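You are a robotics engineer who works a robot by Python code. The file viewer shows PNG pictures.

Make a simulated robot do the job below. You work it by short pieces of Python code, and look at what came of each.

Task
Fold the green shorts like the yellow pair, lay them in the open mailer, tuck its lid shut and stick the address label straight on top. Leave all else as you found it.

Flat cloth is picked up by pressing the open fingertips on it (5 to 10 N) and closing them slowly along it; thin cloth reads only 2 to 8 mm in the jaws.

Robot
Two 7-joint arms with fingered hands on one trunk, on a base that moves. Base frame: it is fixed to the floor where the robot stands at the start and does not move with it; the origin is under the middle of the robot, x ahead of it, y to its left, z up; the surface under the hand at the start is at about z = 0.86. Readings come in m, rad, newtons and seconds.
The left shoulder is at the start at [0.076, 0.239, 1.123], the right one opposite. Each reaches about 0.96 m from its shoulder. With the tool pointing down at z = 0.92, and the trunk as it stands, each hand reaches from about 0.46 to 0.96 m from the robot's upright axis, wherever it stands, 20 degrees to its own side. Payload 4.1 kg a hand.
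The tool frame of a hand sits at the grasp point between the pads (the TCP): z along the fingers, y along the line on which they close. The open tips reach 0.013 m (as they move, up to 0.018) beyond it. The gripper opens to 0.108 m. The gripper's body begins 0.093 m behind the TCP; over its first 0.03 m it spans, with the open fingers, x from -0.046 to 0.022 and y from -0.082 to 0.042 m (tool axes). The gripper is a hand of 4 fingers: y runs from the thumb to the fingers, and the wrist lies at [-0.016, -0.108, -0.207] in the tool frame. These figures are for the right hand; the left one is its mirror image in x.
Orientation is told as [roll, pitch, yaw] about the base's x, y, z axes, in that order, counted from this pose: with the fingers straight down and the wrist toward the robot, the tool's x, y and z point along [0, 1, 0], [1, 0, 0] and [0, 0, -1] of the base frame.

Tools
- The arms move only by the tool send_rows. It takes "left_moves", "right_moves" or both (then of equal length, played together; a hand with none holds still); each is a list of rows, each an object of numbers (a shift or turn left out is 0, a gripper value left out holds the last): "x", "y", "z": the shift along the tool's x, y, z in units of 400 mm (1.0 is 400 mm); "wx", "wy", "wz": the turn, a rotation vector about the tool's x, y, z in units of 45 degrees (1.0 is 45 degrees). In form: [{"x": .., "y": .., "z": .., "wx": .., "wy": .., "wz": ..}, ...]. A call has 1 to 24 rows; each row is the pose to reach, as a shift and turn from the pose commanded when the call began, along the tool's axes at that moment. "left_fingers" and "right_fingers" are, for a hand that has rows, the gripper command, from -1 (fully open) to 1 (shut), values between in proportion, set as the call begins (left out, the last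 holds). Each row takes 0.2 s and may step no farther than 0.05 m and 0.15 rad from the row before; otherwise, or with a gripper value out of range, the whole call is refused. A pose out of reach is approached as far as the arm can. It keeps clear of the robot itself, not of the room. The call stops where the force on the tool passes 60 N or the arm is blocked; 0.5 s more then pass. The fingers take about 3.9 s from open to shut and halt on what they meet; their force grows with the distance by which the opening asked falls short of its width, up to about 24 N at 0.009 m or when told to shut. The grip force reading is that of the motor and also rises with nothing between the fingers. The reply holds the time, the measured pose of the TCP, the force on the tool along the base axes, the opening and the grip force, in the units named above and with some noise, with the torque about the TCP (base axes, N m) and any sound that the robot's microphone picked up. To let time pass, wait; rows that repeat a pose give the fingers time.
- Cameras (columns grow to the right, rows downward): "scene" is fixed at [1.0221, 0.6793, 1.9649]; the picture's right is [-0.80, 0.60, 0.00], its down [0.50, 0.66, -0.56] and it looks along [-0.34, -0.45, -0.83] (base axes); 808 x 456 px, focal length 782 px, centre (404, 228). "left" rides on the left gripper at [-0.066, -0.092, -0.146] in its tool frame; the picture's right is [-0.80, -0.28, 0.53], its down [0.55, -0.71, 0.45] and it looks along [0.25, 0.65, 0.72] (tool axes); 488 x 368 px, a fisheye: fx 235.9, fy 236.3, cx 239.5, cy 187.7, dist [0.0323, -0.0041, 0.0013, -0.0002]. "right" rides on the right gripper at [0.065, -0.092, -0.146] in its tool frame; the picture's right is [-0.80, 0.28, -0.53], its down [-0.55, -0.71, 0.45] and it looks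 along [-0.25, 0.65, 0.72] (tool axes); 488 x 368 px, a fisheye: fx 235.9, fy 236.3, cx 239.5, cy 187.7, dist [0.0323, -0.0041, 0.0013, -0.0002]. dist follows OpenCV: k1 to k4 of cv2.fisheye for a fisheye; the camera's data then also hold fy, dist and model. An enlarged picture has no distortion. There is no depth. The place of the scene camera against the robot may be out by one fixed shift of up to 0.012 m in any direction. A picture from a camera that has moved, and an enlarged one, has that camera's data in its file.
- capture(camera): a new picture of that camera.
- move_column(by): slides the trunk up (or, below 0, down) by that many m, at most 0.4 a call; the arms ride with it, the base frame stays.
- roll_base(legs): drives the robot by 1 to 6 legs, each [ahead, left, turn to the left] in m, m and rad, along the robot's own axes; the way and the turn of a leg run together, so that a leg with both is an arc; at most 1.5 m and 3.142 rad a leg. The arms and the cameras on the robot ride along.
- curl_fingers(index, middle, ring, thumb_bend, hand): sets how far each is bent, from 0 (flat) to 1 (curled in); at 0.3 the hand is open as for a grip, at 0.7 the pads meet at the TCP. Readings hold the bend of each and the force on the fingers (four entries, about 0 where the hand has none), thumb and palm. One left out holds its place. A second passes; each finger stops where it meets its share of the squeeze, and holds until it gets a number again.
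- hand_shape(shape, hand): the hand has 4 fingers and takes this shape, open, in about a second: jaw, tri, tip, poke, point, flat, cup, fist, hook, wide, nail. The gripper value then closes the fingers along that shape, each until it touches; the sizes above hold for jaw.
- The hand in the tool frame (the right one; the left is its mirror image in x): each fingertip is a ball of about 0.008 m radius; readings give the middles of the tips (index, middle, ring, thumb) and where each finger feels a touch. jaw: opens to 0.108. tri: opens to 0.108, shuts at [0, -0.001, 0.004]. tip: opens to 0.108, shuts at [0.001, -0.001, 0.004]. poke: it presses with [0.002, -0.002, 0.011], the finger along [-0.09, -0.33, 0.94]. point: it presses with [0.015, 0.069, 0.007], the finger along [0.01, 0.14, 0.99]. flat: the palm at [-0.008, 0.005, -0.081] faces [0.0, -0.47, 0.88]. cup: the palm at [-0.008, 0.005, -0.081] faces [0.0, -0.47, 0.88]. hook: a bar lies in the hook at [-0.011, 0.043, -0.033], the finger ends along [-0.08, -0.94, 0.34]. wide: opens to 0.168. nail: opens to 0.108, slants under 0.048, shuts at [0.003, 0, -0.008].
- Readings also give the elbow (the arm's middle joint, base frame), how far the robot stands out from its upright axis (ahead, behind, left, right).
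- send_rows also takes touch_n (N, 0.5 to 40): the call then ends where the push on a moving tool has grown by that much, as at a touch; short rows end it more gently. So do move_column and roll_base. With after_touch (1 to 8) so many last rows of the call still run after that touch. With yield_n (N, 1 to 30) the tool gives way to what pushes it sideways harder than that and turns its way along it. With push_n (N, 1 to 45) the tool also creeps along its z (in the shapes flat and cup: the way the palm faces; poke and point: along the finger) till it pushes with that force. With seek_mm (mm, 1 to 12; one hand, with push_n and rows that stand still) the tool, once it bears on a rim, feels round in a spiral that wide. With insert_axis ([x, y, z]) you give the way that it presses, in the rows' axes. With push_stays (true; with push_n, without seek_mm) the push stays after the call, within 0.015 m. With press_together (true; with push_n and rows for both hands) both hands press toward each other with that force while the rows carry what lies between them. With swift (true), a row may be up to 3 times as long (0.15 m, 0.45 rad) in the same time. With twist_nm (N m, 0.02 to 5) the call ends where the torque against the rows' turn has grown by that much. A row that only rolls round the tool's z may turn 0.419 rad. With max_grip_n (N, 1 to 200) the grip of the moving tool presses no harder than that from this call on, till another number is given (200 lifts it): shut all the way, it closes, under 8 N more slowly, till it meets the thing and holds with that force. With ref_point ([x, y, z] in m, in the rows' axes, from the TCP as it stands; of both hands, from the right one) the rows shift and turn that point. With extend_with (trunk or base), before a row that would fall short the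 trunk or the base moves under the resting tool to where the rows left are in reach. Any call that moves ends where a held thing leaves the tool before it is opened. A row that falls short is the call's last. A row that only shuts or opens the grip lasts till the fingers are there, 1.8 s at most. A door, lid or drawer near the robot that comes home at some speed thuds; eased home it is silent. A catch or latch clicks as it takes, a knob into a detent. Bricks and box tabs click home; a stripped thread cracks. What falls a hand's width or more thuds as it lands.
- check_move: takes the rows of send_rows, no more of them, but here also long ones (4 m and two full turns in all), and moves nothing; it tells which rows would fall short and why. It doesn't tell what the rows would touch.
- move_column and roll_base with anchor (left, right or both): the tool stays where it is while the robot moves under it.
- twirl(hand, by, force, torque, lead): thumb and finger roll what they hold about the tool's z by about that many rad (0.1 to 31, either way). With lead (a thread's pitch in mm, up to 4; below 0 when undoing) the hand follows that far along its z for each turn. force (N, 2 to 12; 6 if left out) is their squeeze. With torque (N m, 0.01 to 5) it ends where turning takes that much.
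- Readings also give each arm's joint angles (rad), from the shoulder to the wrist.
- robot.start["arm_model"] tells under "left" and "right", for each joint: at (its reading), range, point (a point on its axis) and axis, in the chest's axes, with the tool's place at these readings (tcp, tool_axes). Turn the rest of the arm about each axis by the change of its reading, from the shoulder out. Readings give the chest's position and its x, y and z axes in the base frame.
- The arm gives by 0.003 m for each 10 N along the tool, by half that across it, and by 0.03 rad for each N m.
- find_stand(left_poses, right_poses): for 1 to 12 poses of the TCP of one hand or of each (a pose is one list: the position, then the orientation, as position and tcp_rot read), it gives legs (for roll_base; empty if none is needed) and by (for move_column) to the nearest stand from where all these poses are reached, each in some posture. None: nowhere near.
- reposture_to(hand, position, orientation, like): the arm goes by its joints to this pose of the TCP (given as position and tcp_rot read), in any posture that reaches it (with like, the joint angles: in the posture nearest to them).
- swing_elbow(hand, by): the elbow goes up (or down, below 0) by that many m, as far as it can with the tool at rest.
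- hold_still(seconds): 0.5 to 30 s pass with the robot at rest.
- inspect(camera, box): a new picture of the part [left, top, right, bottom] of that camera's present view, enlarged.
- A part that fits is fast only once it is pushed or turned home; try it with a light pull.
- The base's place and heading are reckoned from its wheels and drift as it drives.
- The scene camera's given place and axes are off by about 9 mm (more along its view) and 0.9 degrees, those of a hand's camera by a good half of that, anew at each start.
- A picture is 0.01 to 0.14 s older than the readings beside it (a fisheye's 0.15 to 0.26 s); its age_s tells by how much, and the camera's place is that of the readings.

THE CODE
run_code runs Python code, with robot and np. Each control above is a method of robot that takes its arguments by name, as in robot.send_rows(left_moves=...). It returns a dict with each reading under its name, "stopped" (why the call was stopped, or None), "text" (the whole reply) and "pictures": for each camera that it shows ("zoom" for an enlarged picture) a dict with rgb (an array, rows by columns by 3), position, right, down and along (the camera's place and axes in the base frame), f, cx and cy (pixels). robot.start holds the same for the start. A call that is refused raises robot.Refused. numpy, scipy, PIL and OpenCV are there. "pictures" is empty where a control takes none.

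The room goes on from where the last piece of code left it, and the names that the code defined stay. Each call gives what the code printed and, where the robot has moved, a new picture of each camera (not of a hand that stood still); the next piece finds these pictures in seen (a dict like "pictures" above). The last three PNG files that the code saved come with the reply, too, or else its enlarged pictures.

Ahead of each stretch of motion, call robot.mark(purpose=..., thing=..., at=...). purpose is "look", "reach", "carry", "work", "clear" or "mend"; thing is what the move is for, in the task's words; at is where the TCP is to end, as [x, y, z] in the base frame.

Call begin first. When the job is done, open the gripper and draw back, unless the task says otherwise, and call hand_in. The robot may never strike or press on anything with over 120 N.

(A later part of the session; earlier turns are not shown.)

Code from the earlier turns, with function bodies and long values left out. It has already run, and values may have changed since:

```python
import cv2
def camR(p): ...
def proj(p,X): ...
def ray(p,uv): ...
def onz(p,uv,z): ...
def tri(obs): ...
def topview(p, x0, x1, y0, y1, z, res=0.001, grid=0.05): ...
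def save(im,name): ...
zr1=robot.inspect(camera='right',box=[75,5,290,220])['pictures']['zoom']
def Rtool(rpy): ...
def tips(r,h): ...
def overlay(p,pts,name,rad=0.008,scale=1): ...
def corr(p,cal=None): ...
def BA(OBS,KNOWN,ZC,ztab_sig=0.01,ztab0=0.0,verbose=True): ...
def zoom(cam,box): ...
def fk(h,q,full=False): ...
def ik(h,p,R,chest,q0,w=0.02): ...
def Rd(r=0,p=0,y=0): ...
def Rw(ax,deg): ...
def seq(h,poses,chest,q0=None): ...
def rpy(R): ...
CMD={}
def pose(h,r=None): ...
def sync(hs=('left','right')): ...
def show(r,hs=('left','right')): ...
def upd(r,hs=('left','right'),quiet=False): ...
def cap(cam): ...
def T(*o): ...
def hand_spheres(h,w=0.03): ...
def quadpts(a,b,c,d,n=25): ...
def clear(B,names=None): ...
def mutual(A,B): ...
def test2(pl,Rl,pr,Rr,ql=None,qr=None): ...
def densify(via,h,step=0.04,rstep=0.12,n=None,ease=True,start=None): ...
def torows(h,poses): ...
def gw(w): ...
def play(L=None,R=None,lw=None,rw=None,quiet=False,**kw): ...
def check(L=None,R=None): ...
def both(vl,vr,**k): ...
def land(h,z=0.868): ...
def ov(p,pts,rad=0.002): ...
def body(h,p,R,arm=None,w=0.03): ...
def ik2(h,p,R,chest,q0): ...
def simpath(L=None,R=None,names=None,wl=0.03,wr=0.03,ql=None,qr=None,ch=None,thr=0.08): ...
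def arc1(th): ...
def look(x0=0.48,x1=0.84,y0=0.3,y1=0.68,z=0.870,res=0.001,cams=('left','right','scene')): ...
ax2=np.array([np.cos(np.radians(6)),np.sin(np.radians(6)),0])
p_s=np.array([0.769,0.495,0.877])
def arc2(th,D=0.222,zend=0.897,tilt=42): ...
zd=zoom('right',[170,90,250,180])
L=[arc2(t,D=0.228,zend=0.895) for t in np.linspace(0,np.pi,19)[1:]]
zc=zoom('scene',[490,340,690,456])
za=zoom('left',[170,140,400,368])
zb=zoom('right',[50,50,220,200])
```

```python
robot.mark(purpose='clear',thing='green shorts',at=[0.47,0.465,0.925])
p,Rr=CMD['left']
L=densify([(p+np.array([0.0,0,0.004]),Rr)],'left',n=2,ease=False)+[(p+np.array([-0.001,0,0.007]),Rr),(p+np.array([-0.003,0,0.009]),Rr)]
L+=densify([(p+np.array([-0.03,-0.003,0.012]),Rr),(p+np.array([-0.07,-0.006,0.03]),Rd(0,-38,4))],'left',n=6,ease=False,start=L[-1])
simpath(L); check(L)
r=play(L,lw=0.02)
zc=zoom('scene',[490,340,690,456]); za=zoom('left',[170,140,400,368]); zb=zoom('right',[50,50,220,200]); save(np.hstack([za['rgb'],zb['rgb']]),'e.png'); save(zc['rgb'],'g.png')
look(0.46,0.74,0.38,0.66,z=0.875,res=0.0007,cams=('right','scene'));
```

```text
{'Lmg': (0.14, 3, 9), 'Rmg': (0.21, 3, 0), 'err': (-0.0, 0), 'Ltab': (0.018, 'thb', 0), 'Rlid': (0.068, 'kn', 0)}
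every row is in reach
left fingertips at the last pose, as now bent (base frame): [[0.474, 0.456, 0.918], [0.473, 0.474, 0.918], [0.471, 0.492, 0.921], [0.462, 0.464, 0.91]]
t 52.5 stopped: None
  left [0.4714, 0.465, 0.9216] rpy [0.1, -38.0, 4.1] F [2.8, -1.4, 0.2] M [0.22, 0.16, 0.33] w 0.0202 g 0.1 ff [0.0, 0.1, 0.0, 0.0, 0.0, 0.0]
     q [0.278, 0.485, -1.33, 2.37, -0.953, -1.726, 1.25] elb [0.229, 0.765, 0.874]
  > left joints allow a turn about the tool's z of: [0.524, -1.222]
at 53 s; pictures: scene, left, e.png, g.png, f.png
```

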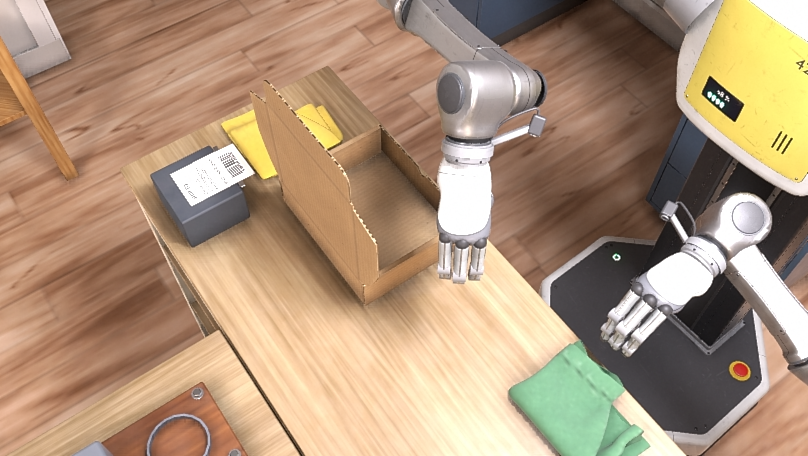

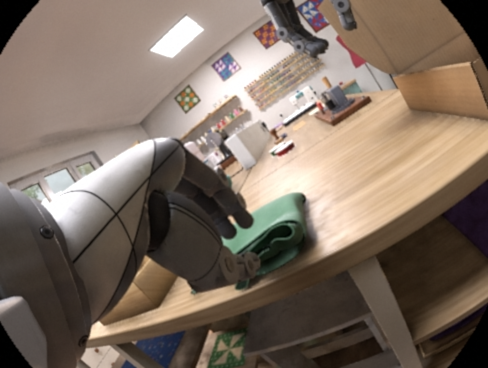

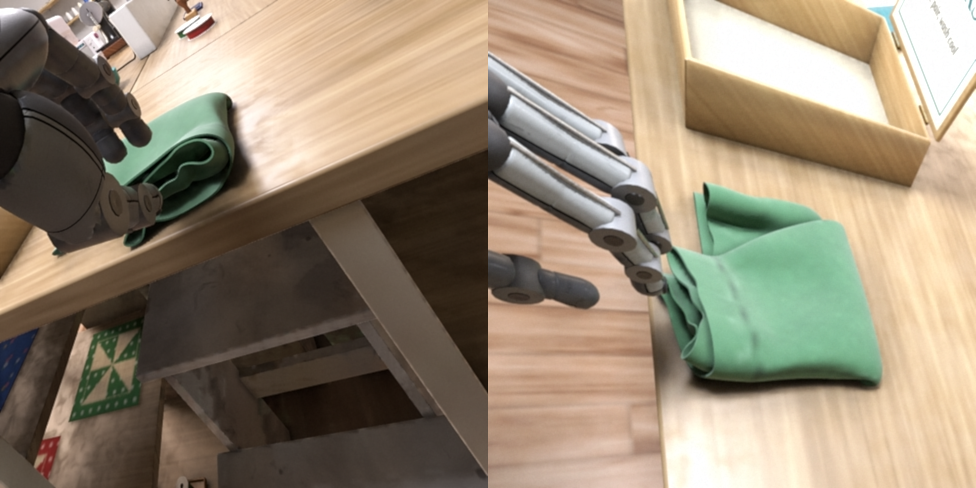

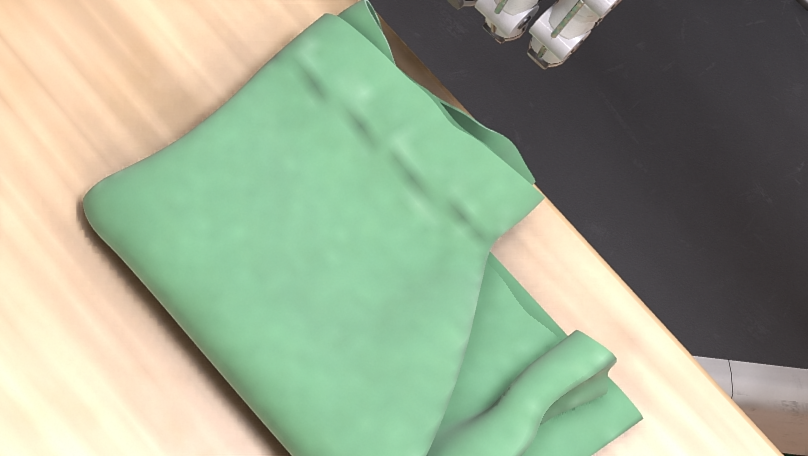

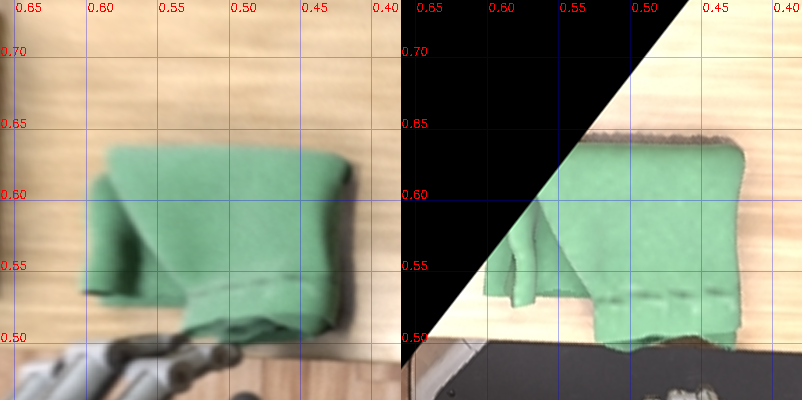

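```python
sync(['right'])
RP=Rd(0,0,-1); gP=np.array([0.625,0.507,0.915])
L=densify([((0.475,0.52,0.985),Rd(0,-25,-5)),((0.54,0.73,1.07),Rd(0,-5,-30))],'left',n=11)
R=densify([((0.618,0.42,1.0),Rd(0,0,18)),((0.625,0.50,0.955),Rd(0,0,2)),(gP,RP)],'right',n=12)
L=L+[L[-1]]*5; R=[CMD['right']]*4+R
simpath(L,R); check(L,R)
```

```text
{'mut': (-0.024, 'elb', 'wrist', 11), 'Lmg': (0.0, 3, 1), 'Rmg': (0.21, 3, 0), 'err': (-0.063, 3), 'Ltab': (0.065, 'thb', 0), 'Rlid': (0.067, 'kn', 0), 'Rtab': (0.064, 'thb', 15)}
left hand would fall short: row 3, 4, 5, 6, 7, 8, 9, 10, 11, 12, 13, 14, 15, 16 (row 3: joint 4 at its end (1 is at the shoulder); short by 0.025 m and 0.087 rad; another posture of the arm reaches the last pose; with extend_with the robot looks for a place from which the rows are in reach)
left fingertips at the last pose, as now bent (base frame): [[0.55, 0.713, 1.064], [0.56, 0.729, 1.064], [0.568, 0.744, 1.067], [0.523, 0.74, 1.062]]
right fingertips at the last pose, as now bent (base frame): [[0.653, 0.515, 0.911], [0.652, 0.496, 0.911], [0.652, 0.479, 0.915], [0.597, 0.505, 0.912]]
at 53 s; pictures: scene
```

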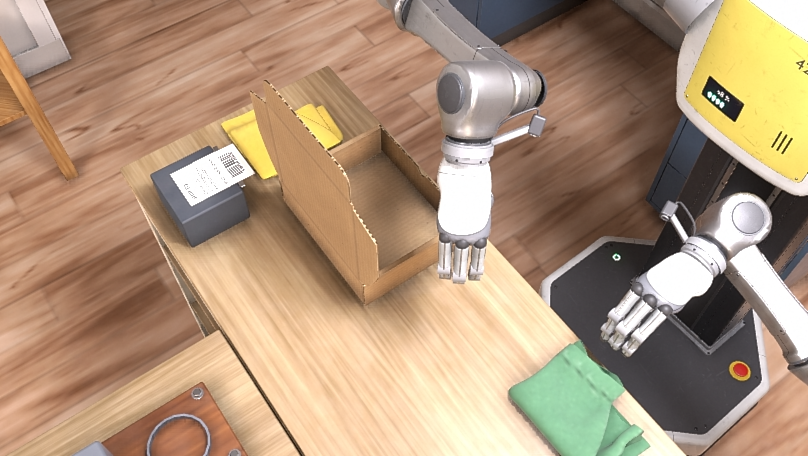

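```python
L=densify([((0.525,0.54,0.965),Rd(0,-32,-3)),((0.61,0.77,1.03),Rd(0,-15,-25))],'left',n=11)
L=L+[L[-1]]*5
simpath(L,R); check(L,R)
```

```text
{'Lmg': (0.0, 3, 2), 'Rmg': (0.21, 3, 0), 'err': (-0.03, 4), 'Lsockbox': (0.071, 'ttip', 6), 'Ltab': (0.059, 'thb', 0), 'Rlid': (0.067, 'kn', 0), 'Rtab': (0.064, 'thb', 15)}
left hand would fall short: row 4, 5, 6, 7, 8, 9, 10, 11, 12, 13, 14, 15, 16 (row 4: joint 4 at its end (1 is at the shoulder); short by 0.034 m and 0.052 rad; another posture of the arm reaches the last pose; with extend_with the robot looks for a place from which the rows are in reach)
left fingertips at the last pose, as now bent (base frame): [[0.622, 0.754, 1.028], [0.63, 0.771, 1.028], [0.636, 0.787, 1.031], [0.593, 0.778, 1.019]]
right fingertips at the last pose, as now bent (base frame): [[0.653, 0.515, 0.911], [0.652, 0.496, 0.911], [0.652, 0.479, 0.915], [0.597, 0.505, 0.912]]
at 53 s; pictures: scene
```

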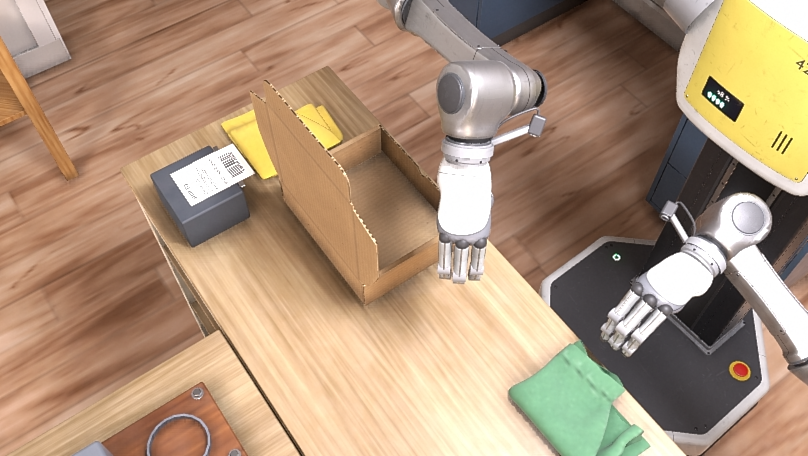

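```python
L=densify([((0.55,0.485,0.965),Rd(0,-22,-3)),((0.60,0.61,1.0),Rd(0,-8,-18)),((0.61,0.75,1.02),Rd(0,-3,-30))],'left',n=12)
L=L+[L[-1]]*5; R=[R[0]]+R
simpath(L,R); check(L,R)
```

```text
{'Lmg': (0.03, 3, 4), 'Rmg': (0.21, 3, 0), 'err': (-0.0, 0), 'Ltab': (0.06, 'thb', 0), 'Rlid': (0.067, 'kn', 0), 'Rtab': (0.064, 'thb', 16)}
every row is in reach
left fingertips at the last pose, as now bent (base frame): [[0.62, 0.733, 1.014], [0.63, 0.749, 1.014], [0.638, 0.764, 1.017], [0.593, 0.76, 1.013]]
right fingertips at the last pose, as now bent (base frame): [[0.653, 0.515, 0.911], [0.652, 0.496, 0.911], [0.652, 0.479, 0.915], [0.597, 0.505, 0.912]]
at 53 s; pictures: scene
```

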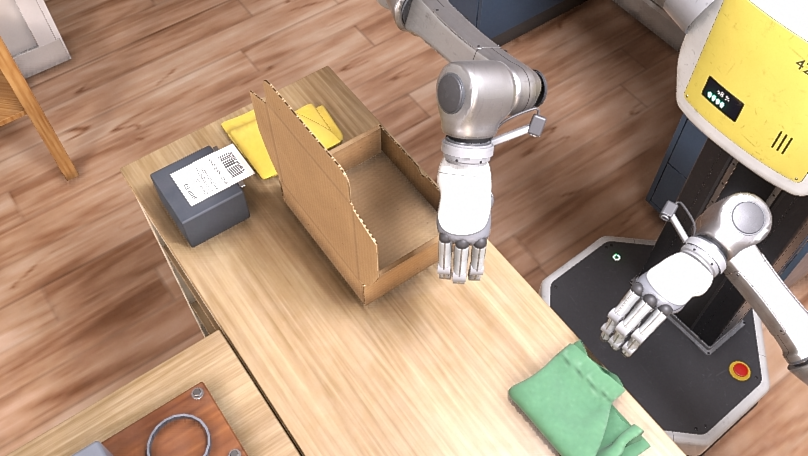

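```python
robot.mark(purpose='reach',thing='folded green shorts',at=gP.tolist())
r=play(L,R,rw=0.044)
za=zoom('right',[110,150,330,360]); save(ov(za,land('right',0.872)),'e.png')
look(0.46,0.74,0.38,0.66,z=0.875,res=0.0007);
```

```text
t 57.0 stopped: None
  left [0.6086, 0.7498, 1.0167] rpy [-0.2, -3.2, -30.0] F [0.3, -0.1, 0.3] M [0.2, 0.03, 0.01] w 0.0202 g 0.1 ff [0.1, 0.0, 0.0, 0.0, 0.0, 0.0]
     q [0.33, 1.075, -0.012, 2.199, 1.211, -1.407, 0.202] elb [0.237, 0.947, 1.052]
  right [0.6251, 0.5063, 0.915] rpy [-0.1, 0.1, -0.7] F [0.7, 1.3, 1.0] M [-0.11, 0.37, 0.09] w 0.044 g 0.0 ff [0.1, 0.0, 0.1, 0.0, 0.0, 0.1]
     q [1.185, 0.244, -1.3, 1.803, 0.545, -1.723, 1.677] elb [0.486, 0.153, 1.078]
  > left joints allow a turn about the tool's z of: [3.491, -2.269]
  > right joints allow a turn about the tool's z of: [1.396, -3.491]
at 57 s; pictures: scene, right, left, e.png, f.png
```

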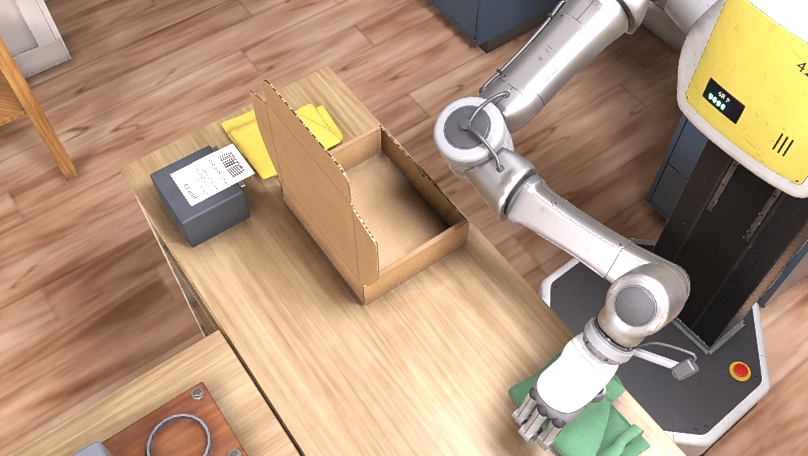

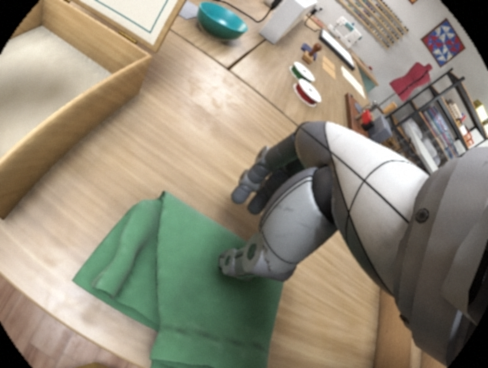

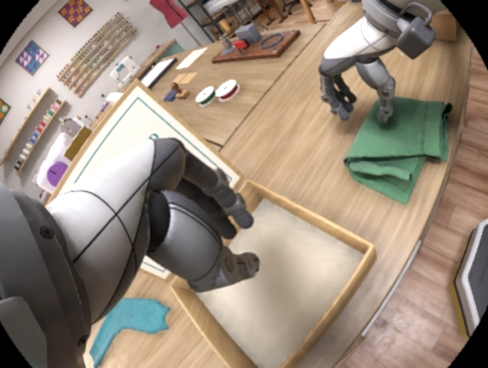

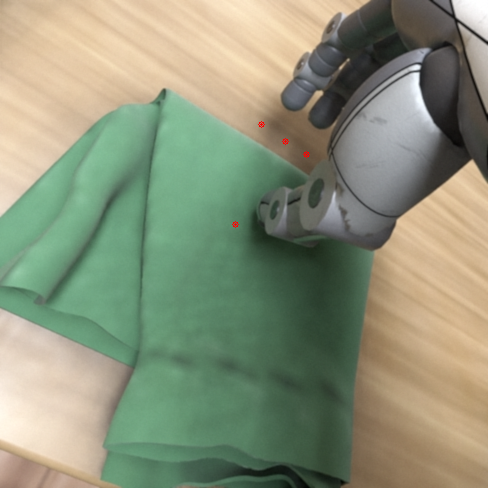

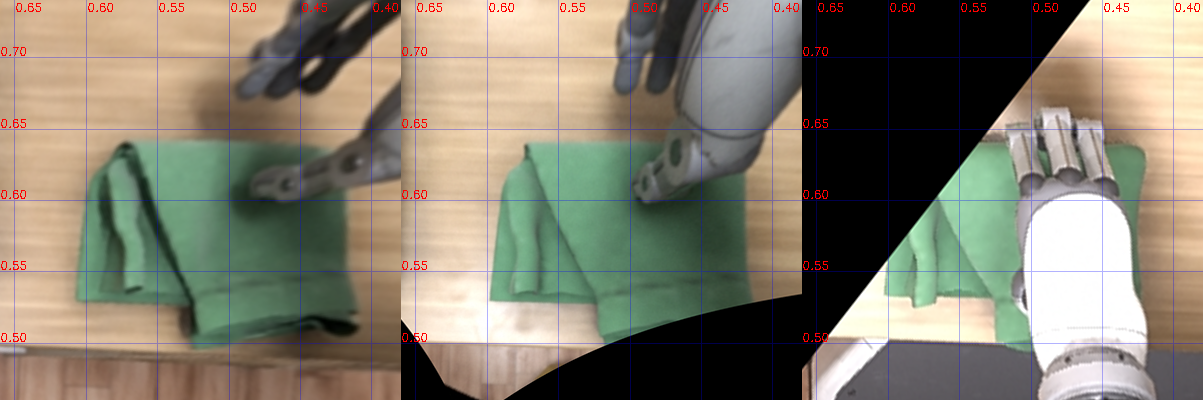

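```python
RP=Rd(0,3,-1)
R=densify([((0.623,0.503,0.874),RP)],'right',n=6,ease=False)
r=play(None,R,touch_n=6)
r=play(None,[CMD['right']]*3,push_n=7)
print(tips(r,'right').round(4))
robot.mark(purpose='work',thing='pinch the folded green shorts at the fold',at=CMD['right'][0].tolist())
r=play(None,[CMD['right']]*8,rw=0,push_n=7)
za=zoom('right',[90,150,310,360]); zb=zoom('left',[320,70,470,210]); save(np.hstack([za['rgb'],zb['rgb']]),'e.png')
look(0.46,0.74,0.38,0.66,z=0.875,res=0.0007);
```

```text
t 59.5 stopped: stopped in row 6 (right hand): the force on the tool changed by as much as was asked; the commanded pose now lies on the row's line, as far along as the tool got
  right [0.6238, 0.5036, 0.8785] rpy [0.0, 3.0, -1.0] F [-0.1, -0.2, 2.4] M [0.17, 0.06, 0.14] w 0.0455 g 0.0 ff [0.0, 0.1, 0.0, 0.0, 0.0, 0.0]
     q [1.134, 0.236, -1.318, 1.752, 0.538, -1.67, 1.662] elb [0.477, 0.15, 1.059]
  > right joints allow a turn about the tool's z of: [1.571, -3.142]
  > stopped in row 6 (right hand): the force on the tool changed by as much as was asked; the commanded pose now lies on the row's line, as far along as the tool got
t 60.2 stopped: None
  right [0.6233, 0.5037, 0.8779] rpy [0.1, 3.0, -1.0] F [1.4, -0.6, 6.0] M [0.28, 0.2, 0.16] w 0.044 g 0.1 ff [0.0, 0.0, 0.0, 0.0, 0.1, 0.1]
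     q [1.133, 0.236, -1.318, 1.752, 0.538, -1.67, 1.662] elb [0.477, 0.15, 1.058]
  > right joints allow a turn about the tool's z of: [1.571, -3.142]
[[0.6533 0.5119 0.8722]
 [0.6523 0.4931 0.8726]
 [0.6522 0.4768 0.8764]
 [0.5933 0.5029 0.8759]]
t 64.7 stopped: None
  right [0.6233, 0.5028, 0.8786] rpy [0.0, 3.0, -0.9] F [-1.0, -2.9, 6.7] M [0.31, 0.2, 0.17] w 0.0 g 24.3 ff [0.1, 0.1, 0.1, 0.0, 0.0, 0.0]
     q [1.133, 0.236, -1.316, 1.754, 0.538, -1.67, 1.658] elb [0.477, 0.15, 1.058]
  > right joints allow a turn about the tool's z of: [1.571, -3.142]
at 65 s; pictures: scene, right, e.png, f.png
```

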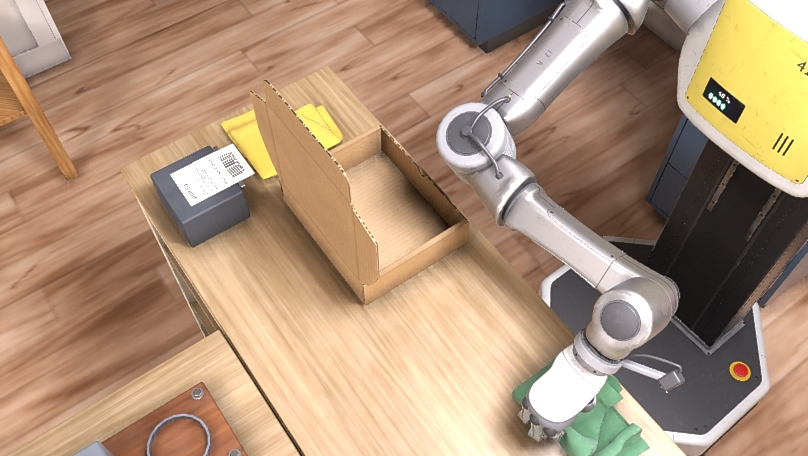

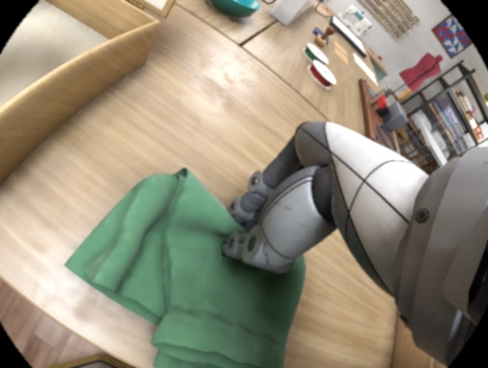

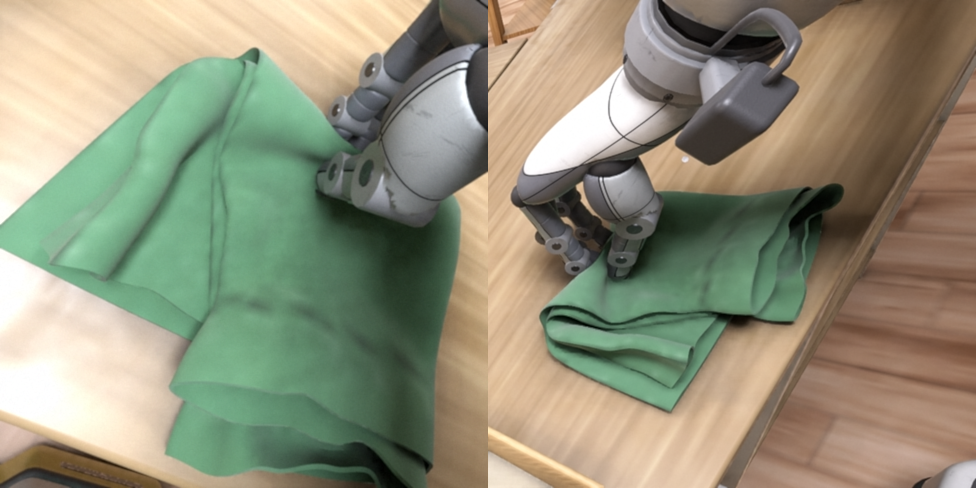

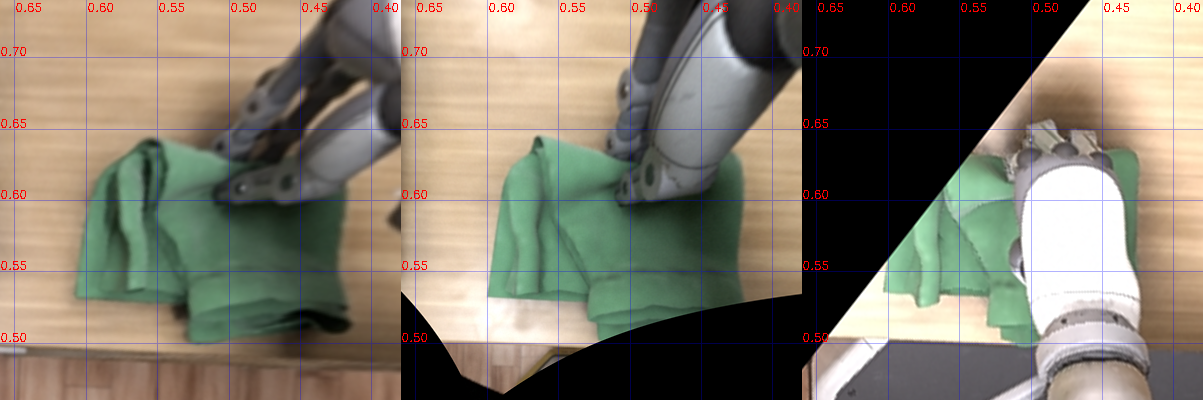

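```python
robot.mark(purpose='carry',thing='folded green shorts',at=[0.66,0.056,0.89])
R=densify([((0.618,0.503,0.91),RP),((0.606,0.503,0.945),RP)],'right',n=6,ease=False)
r=play(None,R)
za=zoom('right',[90,150,310,360]); zb=zoom('left',[320,50,470,200]); save(np.hstack([za['rgb'],zb['rgb']]),'e.png')
zc=zoom('scene',[490,340,690,456]); save(zc['rgb'],'g.png')
```

```text
t 66.4 stopped: None
  right [0.6059, 0.5037, 0.9422] rpy [0.0, 2.8, -1.0] F [0.2, -1.4, -2.0] M [0.28, 0.14, -0.17] w 0.0 g 23.9 ff [0.0, 0.1, 0.0, 0.0, 0.1, 0.1]
     q [1.194, 0.244, -1.23, 1.871, 0.616, -1.813, 1.676] elb [0.488, 0.153, 1.083]
  > right joints allow a turn about the tool's z of: [1.396, -4.363]
at 67 s; pictures: scene, right, e.png, g.png
```

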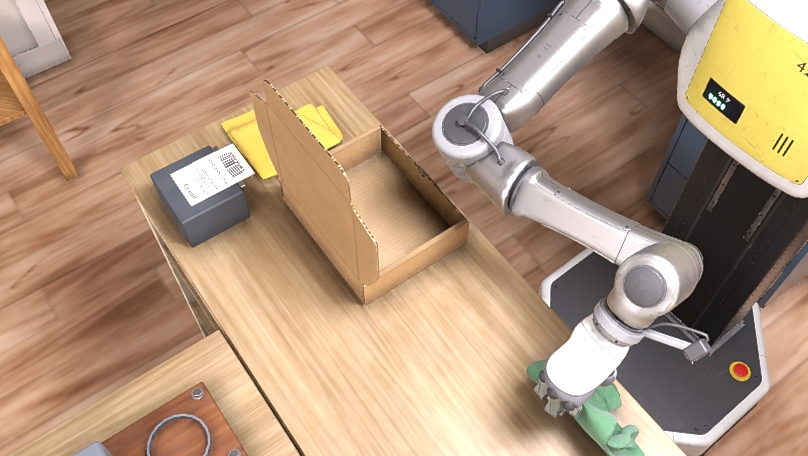

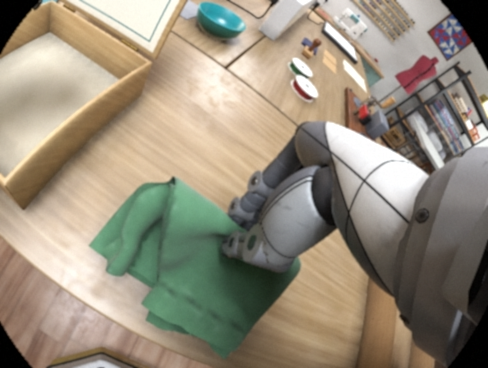

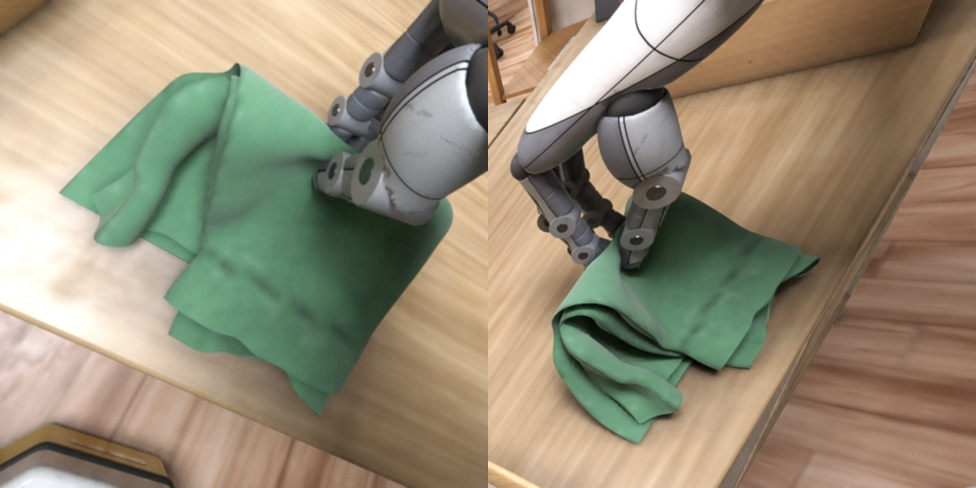

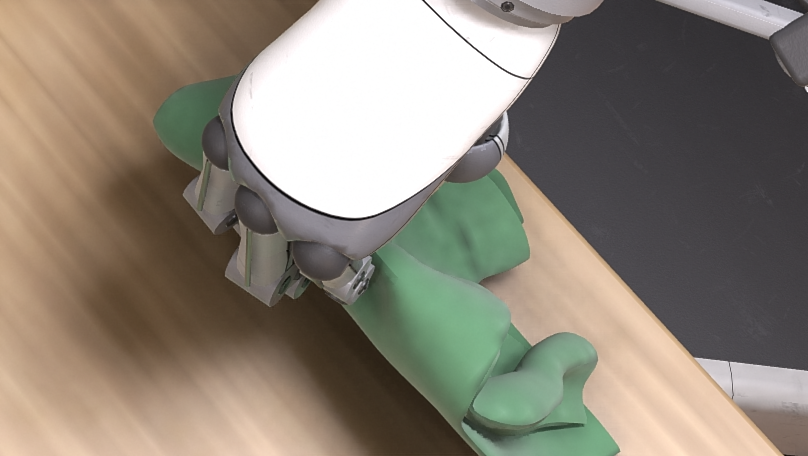

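```python
R=densify([((0.595,0.485,1.03),Rd(0,0,3)),((0.59,0.36,1.085),Rd(0,-2,6)),((0.588,0.18,1.09),Rd(0,-2,2)),((0.585,0.056,1.065),Rd(0,0,-2.6))],'right',step=0.032)
print(len(R)); simpath(None,R,wr=0); check(None,R)
```

```text
20
{'Lmg': (0.33, 3, 0), 'Rmg': (0.04, 3, 14), 'err': (-0.0, 0), 'Rlid': (0.074, 'fin', 18)}
every row is in reach
right fingertips at the last pose, as now bent (base frame): [[0.584, 0.066, 1.058], [0.585, 0.05, 1.058], [0.583, 0.03, 1.062], [0.565, 0.056, 1.059]]
at 67 s; pictures: scene
```

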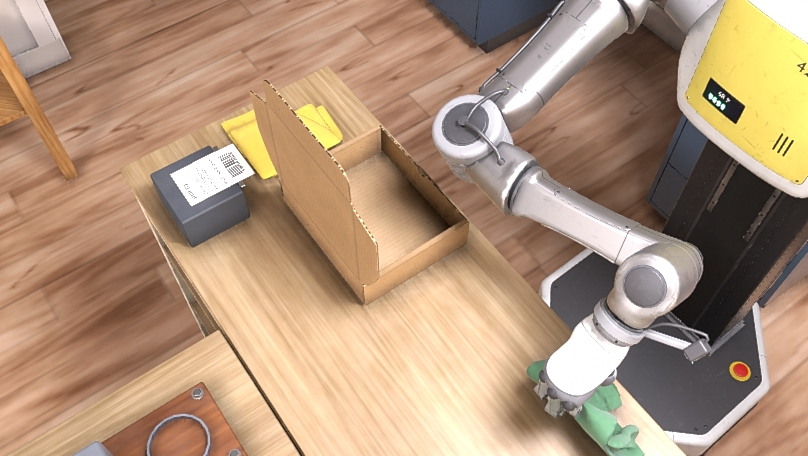

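```python
R=densify([((0.597,0.485,1.03),Rd(0,0,3)),((0.595,0.36,1.085),Rd(0,-2,6)),((0.595,0.18,1.092),Rd(0,-1,2)),((0.59,0.056,1.08),Rd(0,0,-2.6))],'right',step=0.032)
r=play(None,R)
za=zoom('right',[60,120,330,368]); zb=zoom('left',[300,0,440,120]); save(np.hstack([za['rgb'],zb['rgb']]),'e.png')
zc=zoom('scene',[270,70,520,310]); save(zc['rgb'],'g.png')
```

```text
t 72.3 stopped: None
  right [0.5887, 0.0568, 1.0777] rpy [-0.2, 0.0, -2.6] F [-0.2, 0.1, 0.3] M [-0.08, 0.36, 0.02] w 0.0 g 23.3 ff [0.1, 0.0, 0.0, 0.1, 0.0, 0.0]
     q [1.005, 1.567, -0.916, 2.436, 1.059, -1.272, 1.285] elb [0.255, -0.216, 1.27]
  > right joints allow a turn about the tool's z of: [1.745, -4.189]
at 74 s; pictures: scene, right, e.png, g.png
```

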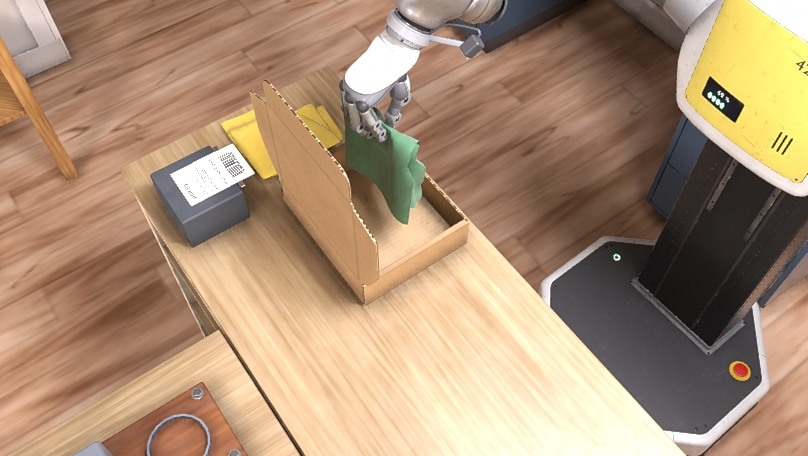

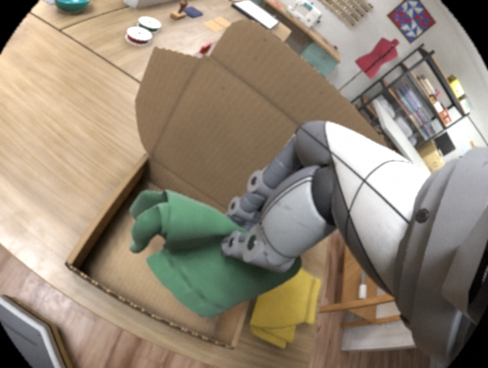

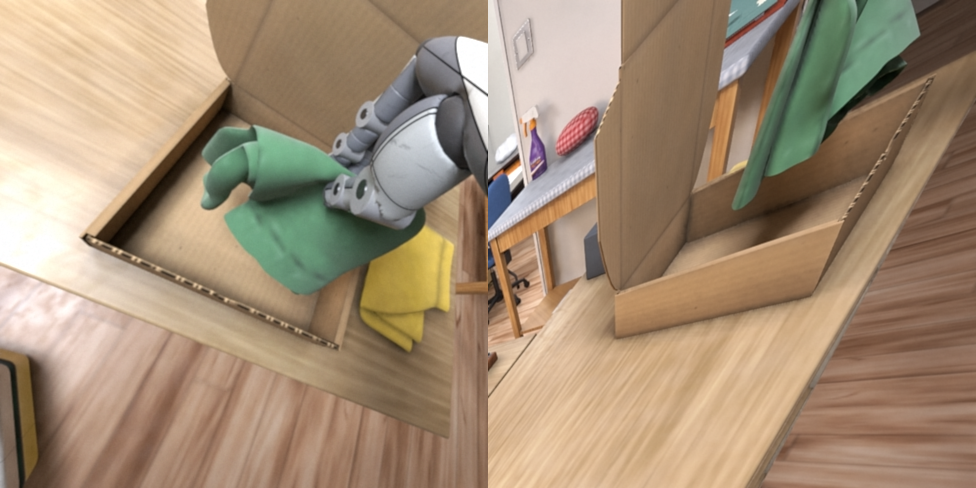

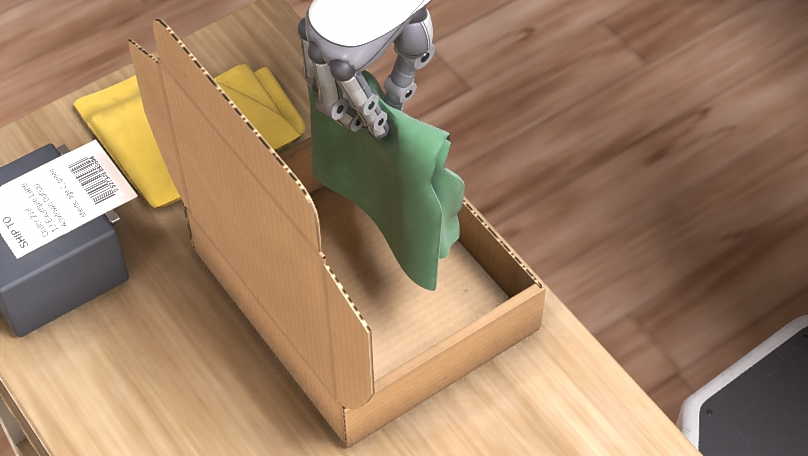

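```python
T((zc,(433,290)),(zb,(247,208)))
robot.mark(purpose='carry',thing='folded green shorts',at=[0.66,0.056,0.89])
r=upd(robot.roll_base(legs=[[-0.055,-0.32,0.0]],anchor='right'))
print(r['robot x, y, heading'],r['chest position'])
r=upd(robot.move_column(by=0.11,anchor='right'))
print(r['robot x, y, heading'],r['chest position'])
sync()
zc=zoom('scene',[270,70,520,310]); za=zoom('right',[40,10,330,368]); zb=zoom('left',[280,0,488,220]); save(np.hstack([za['rgb'],zb['rgb']]),'e.png'); save(zc['rgb'],'g.png')
```

```text
[0.6011 0.1484 0.9578] [0.0007 0.0007]
t 81.6 stopped: None
  left [0.5551, 0.4324, 1.0167] rpy [-0.2, -3.2, -29.8] F [0.1, 0.8, 0.7] M [-0.02, 0.03, 0.07] w 0.0202 g 0.0 ff [0.1, 0.0, 0.0, 0.0, 0.1, 0.1]
     q [0.33, 1.075, -0.01, 2.199, 1.211, -1.407, 0.201] elb [0.182, 0.629, 1.052]
  right [0.5914, 0.0603, 1.0772] rpy [0.0, -0.3, -2.5] F [-0.5, -2.1, -1.8] M [0.41, -0.05, 0.2] w 0.0 g 23.5 ff [0.1, 0.0, 0.1, 0.0, 0.0, 0.0]
     q [1.424, 0.661, -1.162, 2.117, 0.937, -1.754, 1.688] elb [0.446, -0.288, 1.22]
[-0.01, 0.0612, 0.004] [-0.0074, 0.0619, 1.2093]
t 84.1 stopped: None
  left [0.5551, 0.4322, 1.1263] rpy [-0.2, -3.2, -29.8] F [0.7, 1.7, 2.4] M [-0.17, 0.13, -0.32] w 0.0202 g 0.1 ff [0.0, 0.0, 0.0, 0.1, 0.0, 0.0]
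     q [0.326, 1.073, -0.01, 2.199, 1.21, -1.405, 0.201] elb [0.181, 0.628, 1.162]
  right [0.5913, 0.0607, 1.0766] rpy [0.0, -0.3, -2.5] F [-0.1, -1.3, -0.2] M [0.25, 0.0, 0.2] w 0.0 g 24.3 ff [0.0, 0.0, 0.0, 0.1, 0.1, 0.1]
     q [1.271, 0.621, -1.325, 2.086, 0.703, -1.649, 1.731] elb [0.438, -0.292, 1.264]
[-0.01, 0.0612, 0.004] [-0.0071, 0.062, 1.32]
at 84 s; pictures: scene, right, left, e.png, g.png
```

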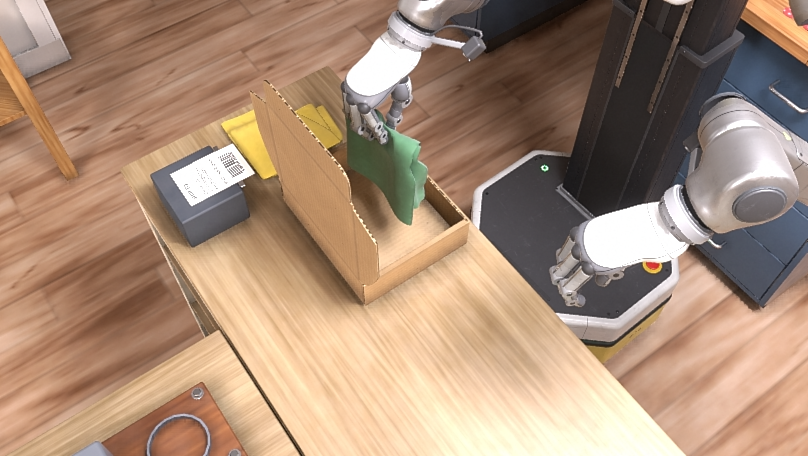

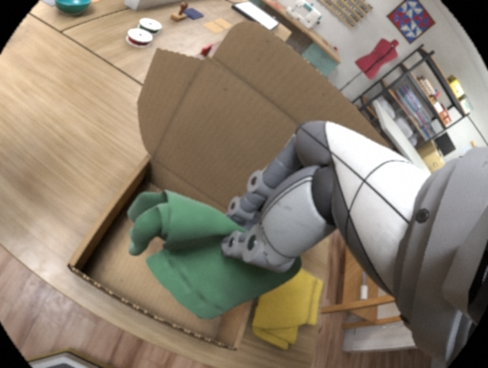

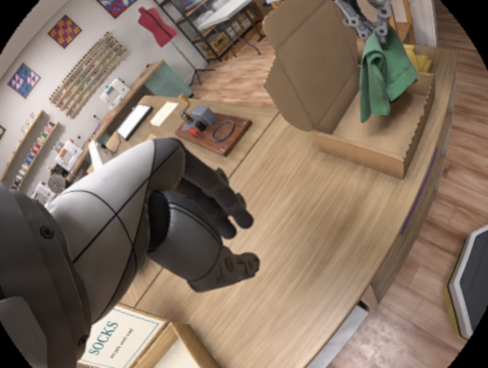

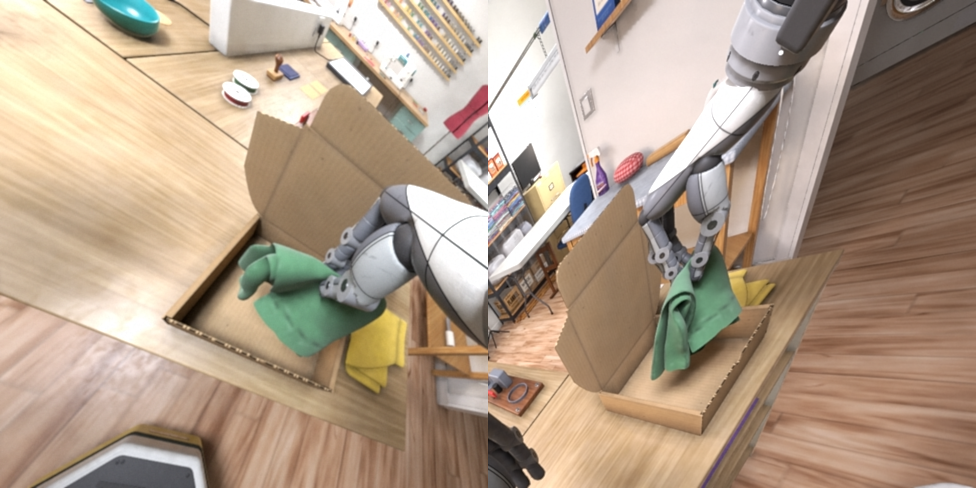

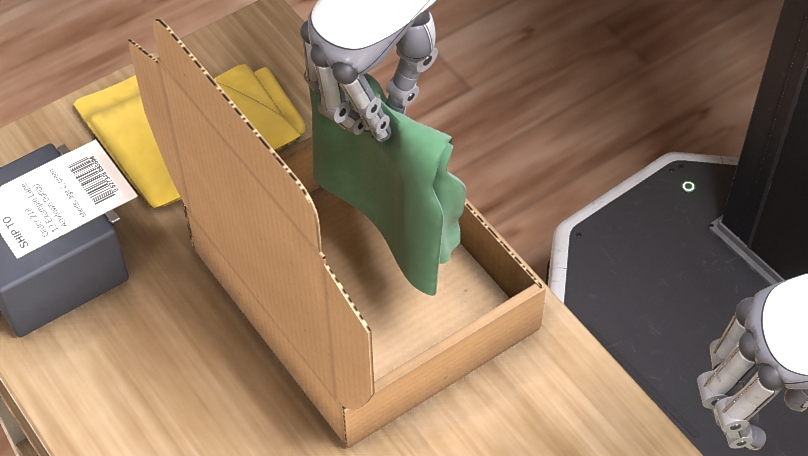

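```python
T((zc,(434,294)),(zb,(166,380)))
T((za,(254,305)),(zb,(202,352)))
T((za,(305,355)),(zb,(252,318)))
T((za,(385,315)),(zb,(228,247)))
T((zc,(545,287)),(za,(165,319)),(zb,(213,413)))
T((za,(332,391)),(zb,(285,306)))
T((zc,(344,406)),(zb,(112,393)),(za,(258,217)))
def lidview(p,res=0.0006,xoff=0.0):
    ys=np.arange(0.19,-0.19,-res); ss=np.arange(0.27,-0.07,-res); SS,YY=np.meshgrid(ss,ys,indexing='ij')
    X=HB+YY[...,None]*eyb+SS[...,None]*np.array([0,0,1.])+xoff*exb
    uv=proj(corr(p),X).astype(np.float32); im=cv2.remap(np.ascontiguousarray(p['rgb']),uv[...,0],uv[...,1],cv2.INTER_CUBIC).copy(); o=im.copy()
    for s in np.arange(-0.06,0.27,0.02):
        r_=int(round((0.27-s)/res)); cv2.line(o,(0,r_),(im.shape[1],r_),(0,0,255),1); cv2.putText(im,'%.2f'%s,(0,r_-2),0,0.35,(255,0,0),1)
    for y in np.arange(-0.18,0.19,0.02):
        c=int(round((0.19-y)/res)); cv2.line(o,(c,0),(c,im.shape[0]),(0,0,255),1); cv2.putText(im,'%d'%round(y*100),(c+1,11),0,0.35,(255,0,0),1)
    return cv2.addWeighted(o,0.25,im,0.75,0)
yb=np.radians(-2.45); exb=np.array([np.cos(yb),np.sin(yb),0]); eyb=np.array([-np.sin(yb),np.cos(yb),0]); ez=np.array([0,0,1.])
HB=np.array([0.7055,0.0538,0.924])
zbk=zoom('scene',[235,70,400,310])
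save(np.hstack([lidview(zr1,xoff=-0.0015),lidview(zbk,xoff=0.0015)]),'e.png')
```

```text
[0.6016 0.1512 0.956 ] [0.0006 0.0006]
[0.5603 0.1056 0.976 ] [0.0033 0.0033]
[0.5307 0.0129 0.9594] [0.0012 0.0012]
[ 0.5852 -0.0303  1.0547] [0.0039 0.0039]
[0.5154 0.1843 0.9272] [0.0036 0.0029 0.0027]
[ 0.5074 -0.0675  0.9152] [0.0011 0.0011]
[0.711  0.174  0.9241] [0.0013 0.0027 0.002 ]
at 84 s; pictures: e.png
```

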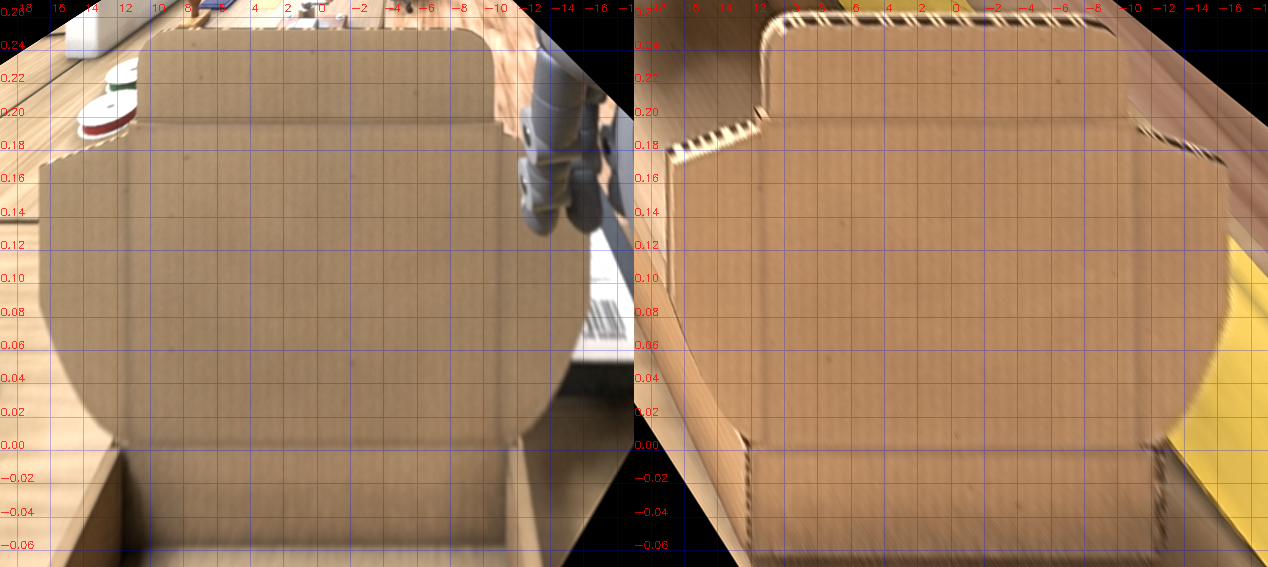

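```python
HB=np.array([0.7055,0.0565,0.926])
yw=-2.5
via=[((0.584,0.061,1.03),Rd(0,2,yw)),((0.560,0.062,0.992),Rd(0,4,yw)),((0.60,0.061,0.968),Rd(0,0,yw))]
R=densify(via,'right',step=0.018,ease=False)
print(len(R)); simpath(None,R,wr=0,names=['lid'])
r=play(None,R)
zc=zoom('scene',[270,70,520,310]); za=zoom('right',[20,100,330,368]); zb=zoom('left',[310,20,470,190]); save(np.hstack([za['rgb'],zb['rgb']]),'e.png'); save(zc['rgb'],'g.png')
```

```text
8
{'Lmg': (0.33, 3, 0), 'Rmg': (0.38, 5, 0), 'err': (-0.0, 0), 'Rlid': (0.059, 'fin', 7)}
t 87.2 stopped: None
  right [0.5998, 0.06, 0.9684] rpy [0.2, 0.2, -2.5] F [0.1, 0.0, 1.1] M [-0.22, 0.41, 0.14] w 0.0 g 23.9 ff [0.0, 0.0, 0.0, 0.0, 0.0, 0.1]
     q [1.127, 0.562, -1.442, 1.936, 0.511, -1.503, 1.731] elb [0.421, -0.288, 1.2]
  > right joints allow a turn about the tool's z of: [1.396, -1.222]
at 87 s; pictures: scene, right, e.png, g.png
```

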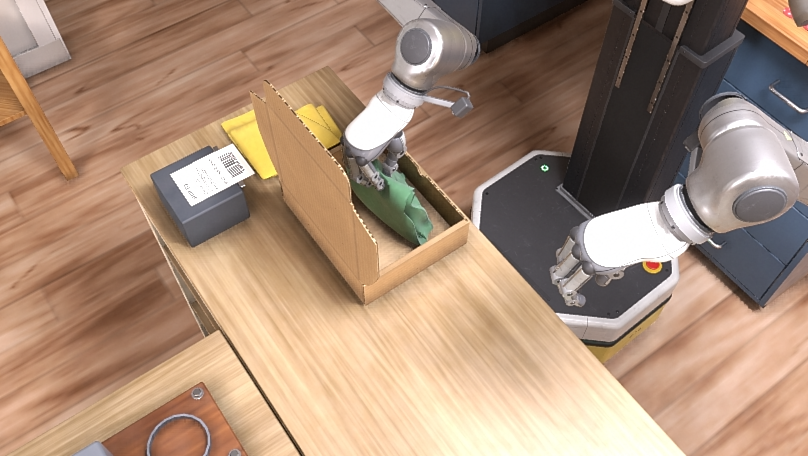

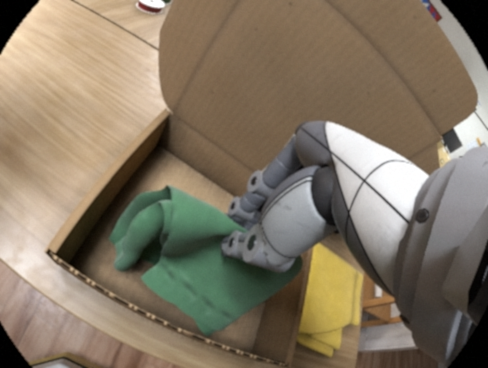

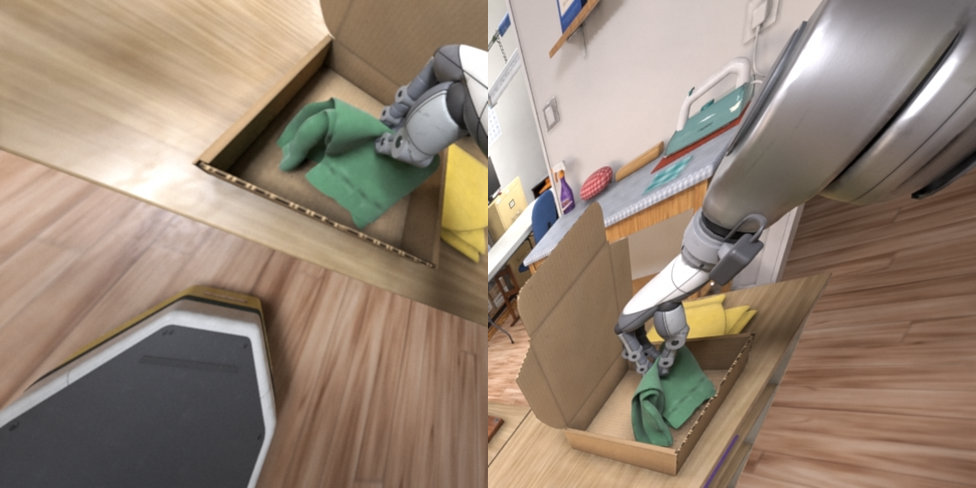

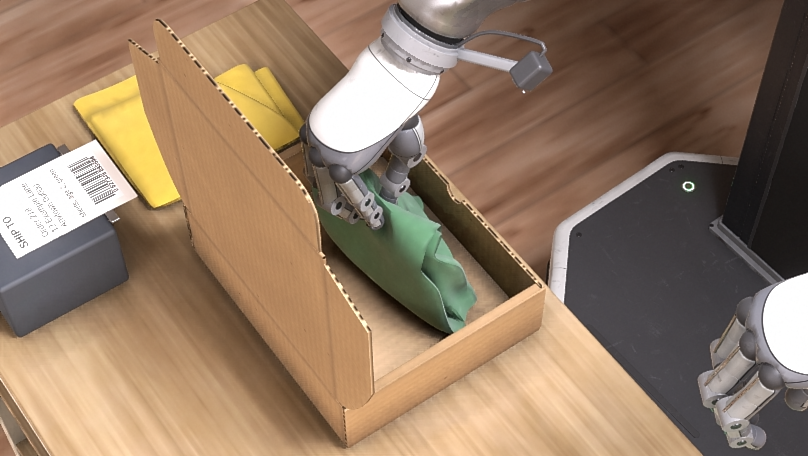

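```python
via=[((0.640,0.058,0.932),Rd(0,-13,yw)),((0.667,0.056,0.891),Rd(0,-25,yw))]
R=densify(via,'right',step=0.018,rstep=0.07,ease=False)
print(len(R)); simpath(None,R,wr=0,names=['lid'])
r=play(None,R)
zc=zoom('scene',[290,110,490,310]); za=zoom('right',[20,100,330,368]); zb=zoom('left',[330,60,450,190]); save(np.hstack([za['rgb'],zb['rgb']]),'e.png'); save(zc['rgb'],'g.png')
look(0.48,0.74,-0.09,0.21,z=0.875,res=0.0007);
```

```text
7
{'Lmg': (0.33, 3, 0), 'Rmg': (0.53, 5, 0), 'err': (-0.0, 0), 'Rlid': (0.016, 'fin', 6), 'Rtab': (0.029, 'thb', 6)}
t 89.3 stopped: None
  right [0.6662, 0.0549, 0.8929] rpy [0.0, -24.8, -2.5] F [0.3, -0.1, 2.8] M [-0.09, 0.41, 0.21] w 0.0 g 24.0 ff [0.0, 0.1, 0.0, 0.0, 0.0, 0.1]
     q [0.997, 0.461, -1.644, 1.595, -0.113, -1.34, 1.946] elb [0.397, -0.267, 1.138]
  > right joints allow a turn about the tool's z of: [2.094, -4.712]
at 89 s; pictures: scene, right, e.png, g.png, f.png
```

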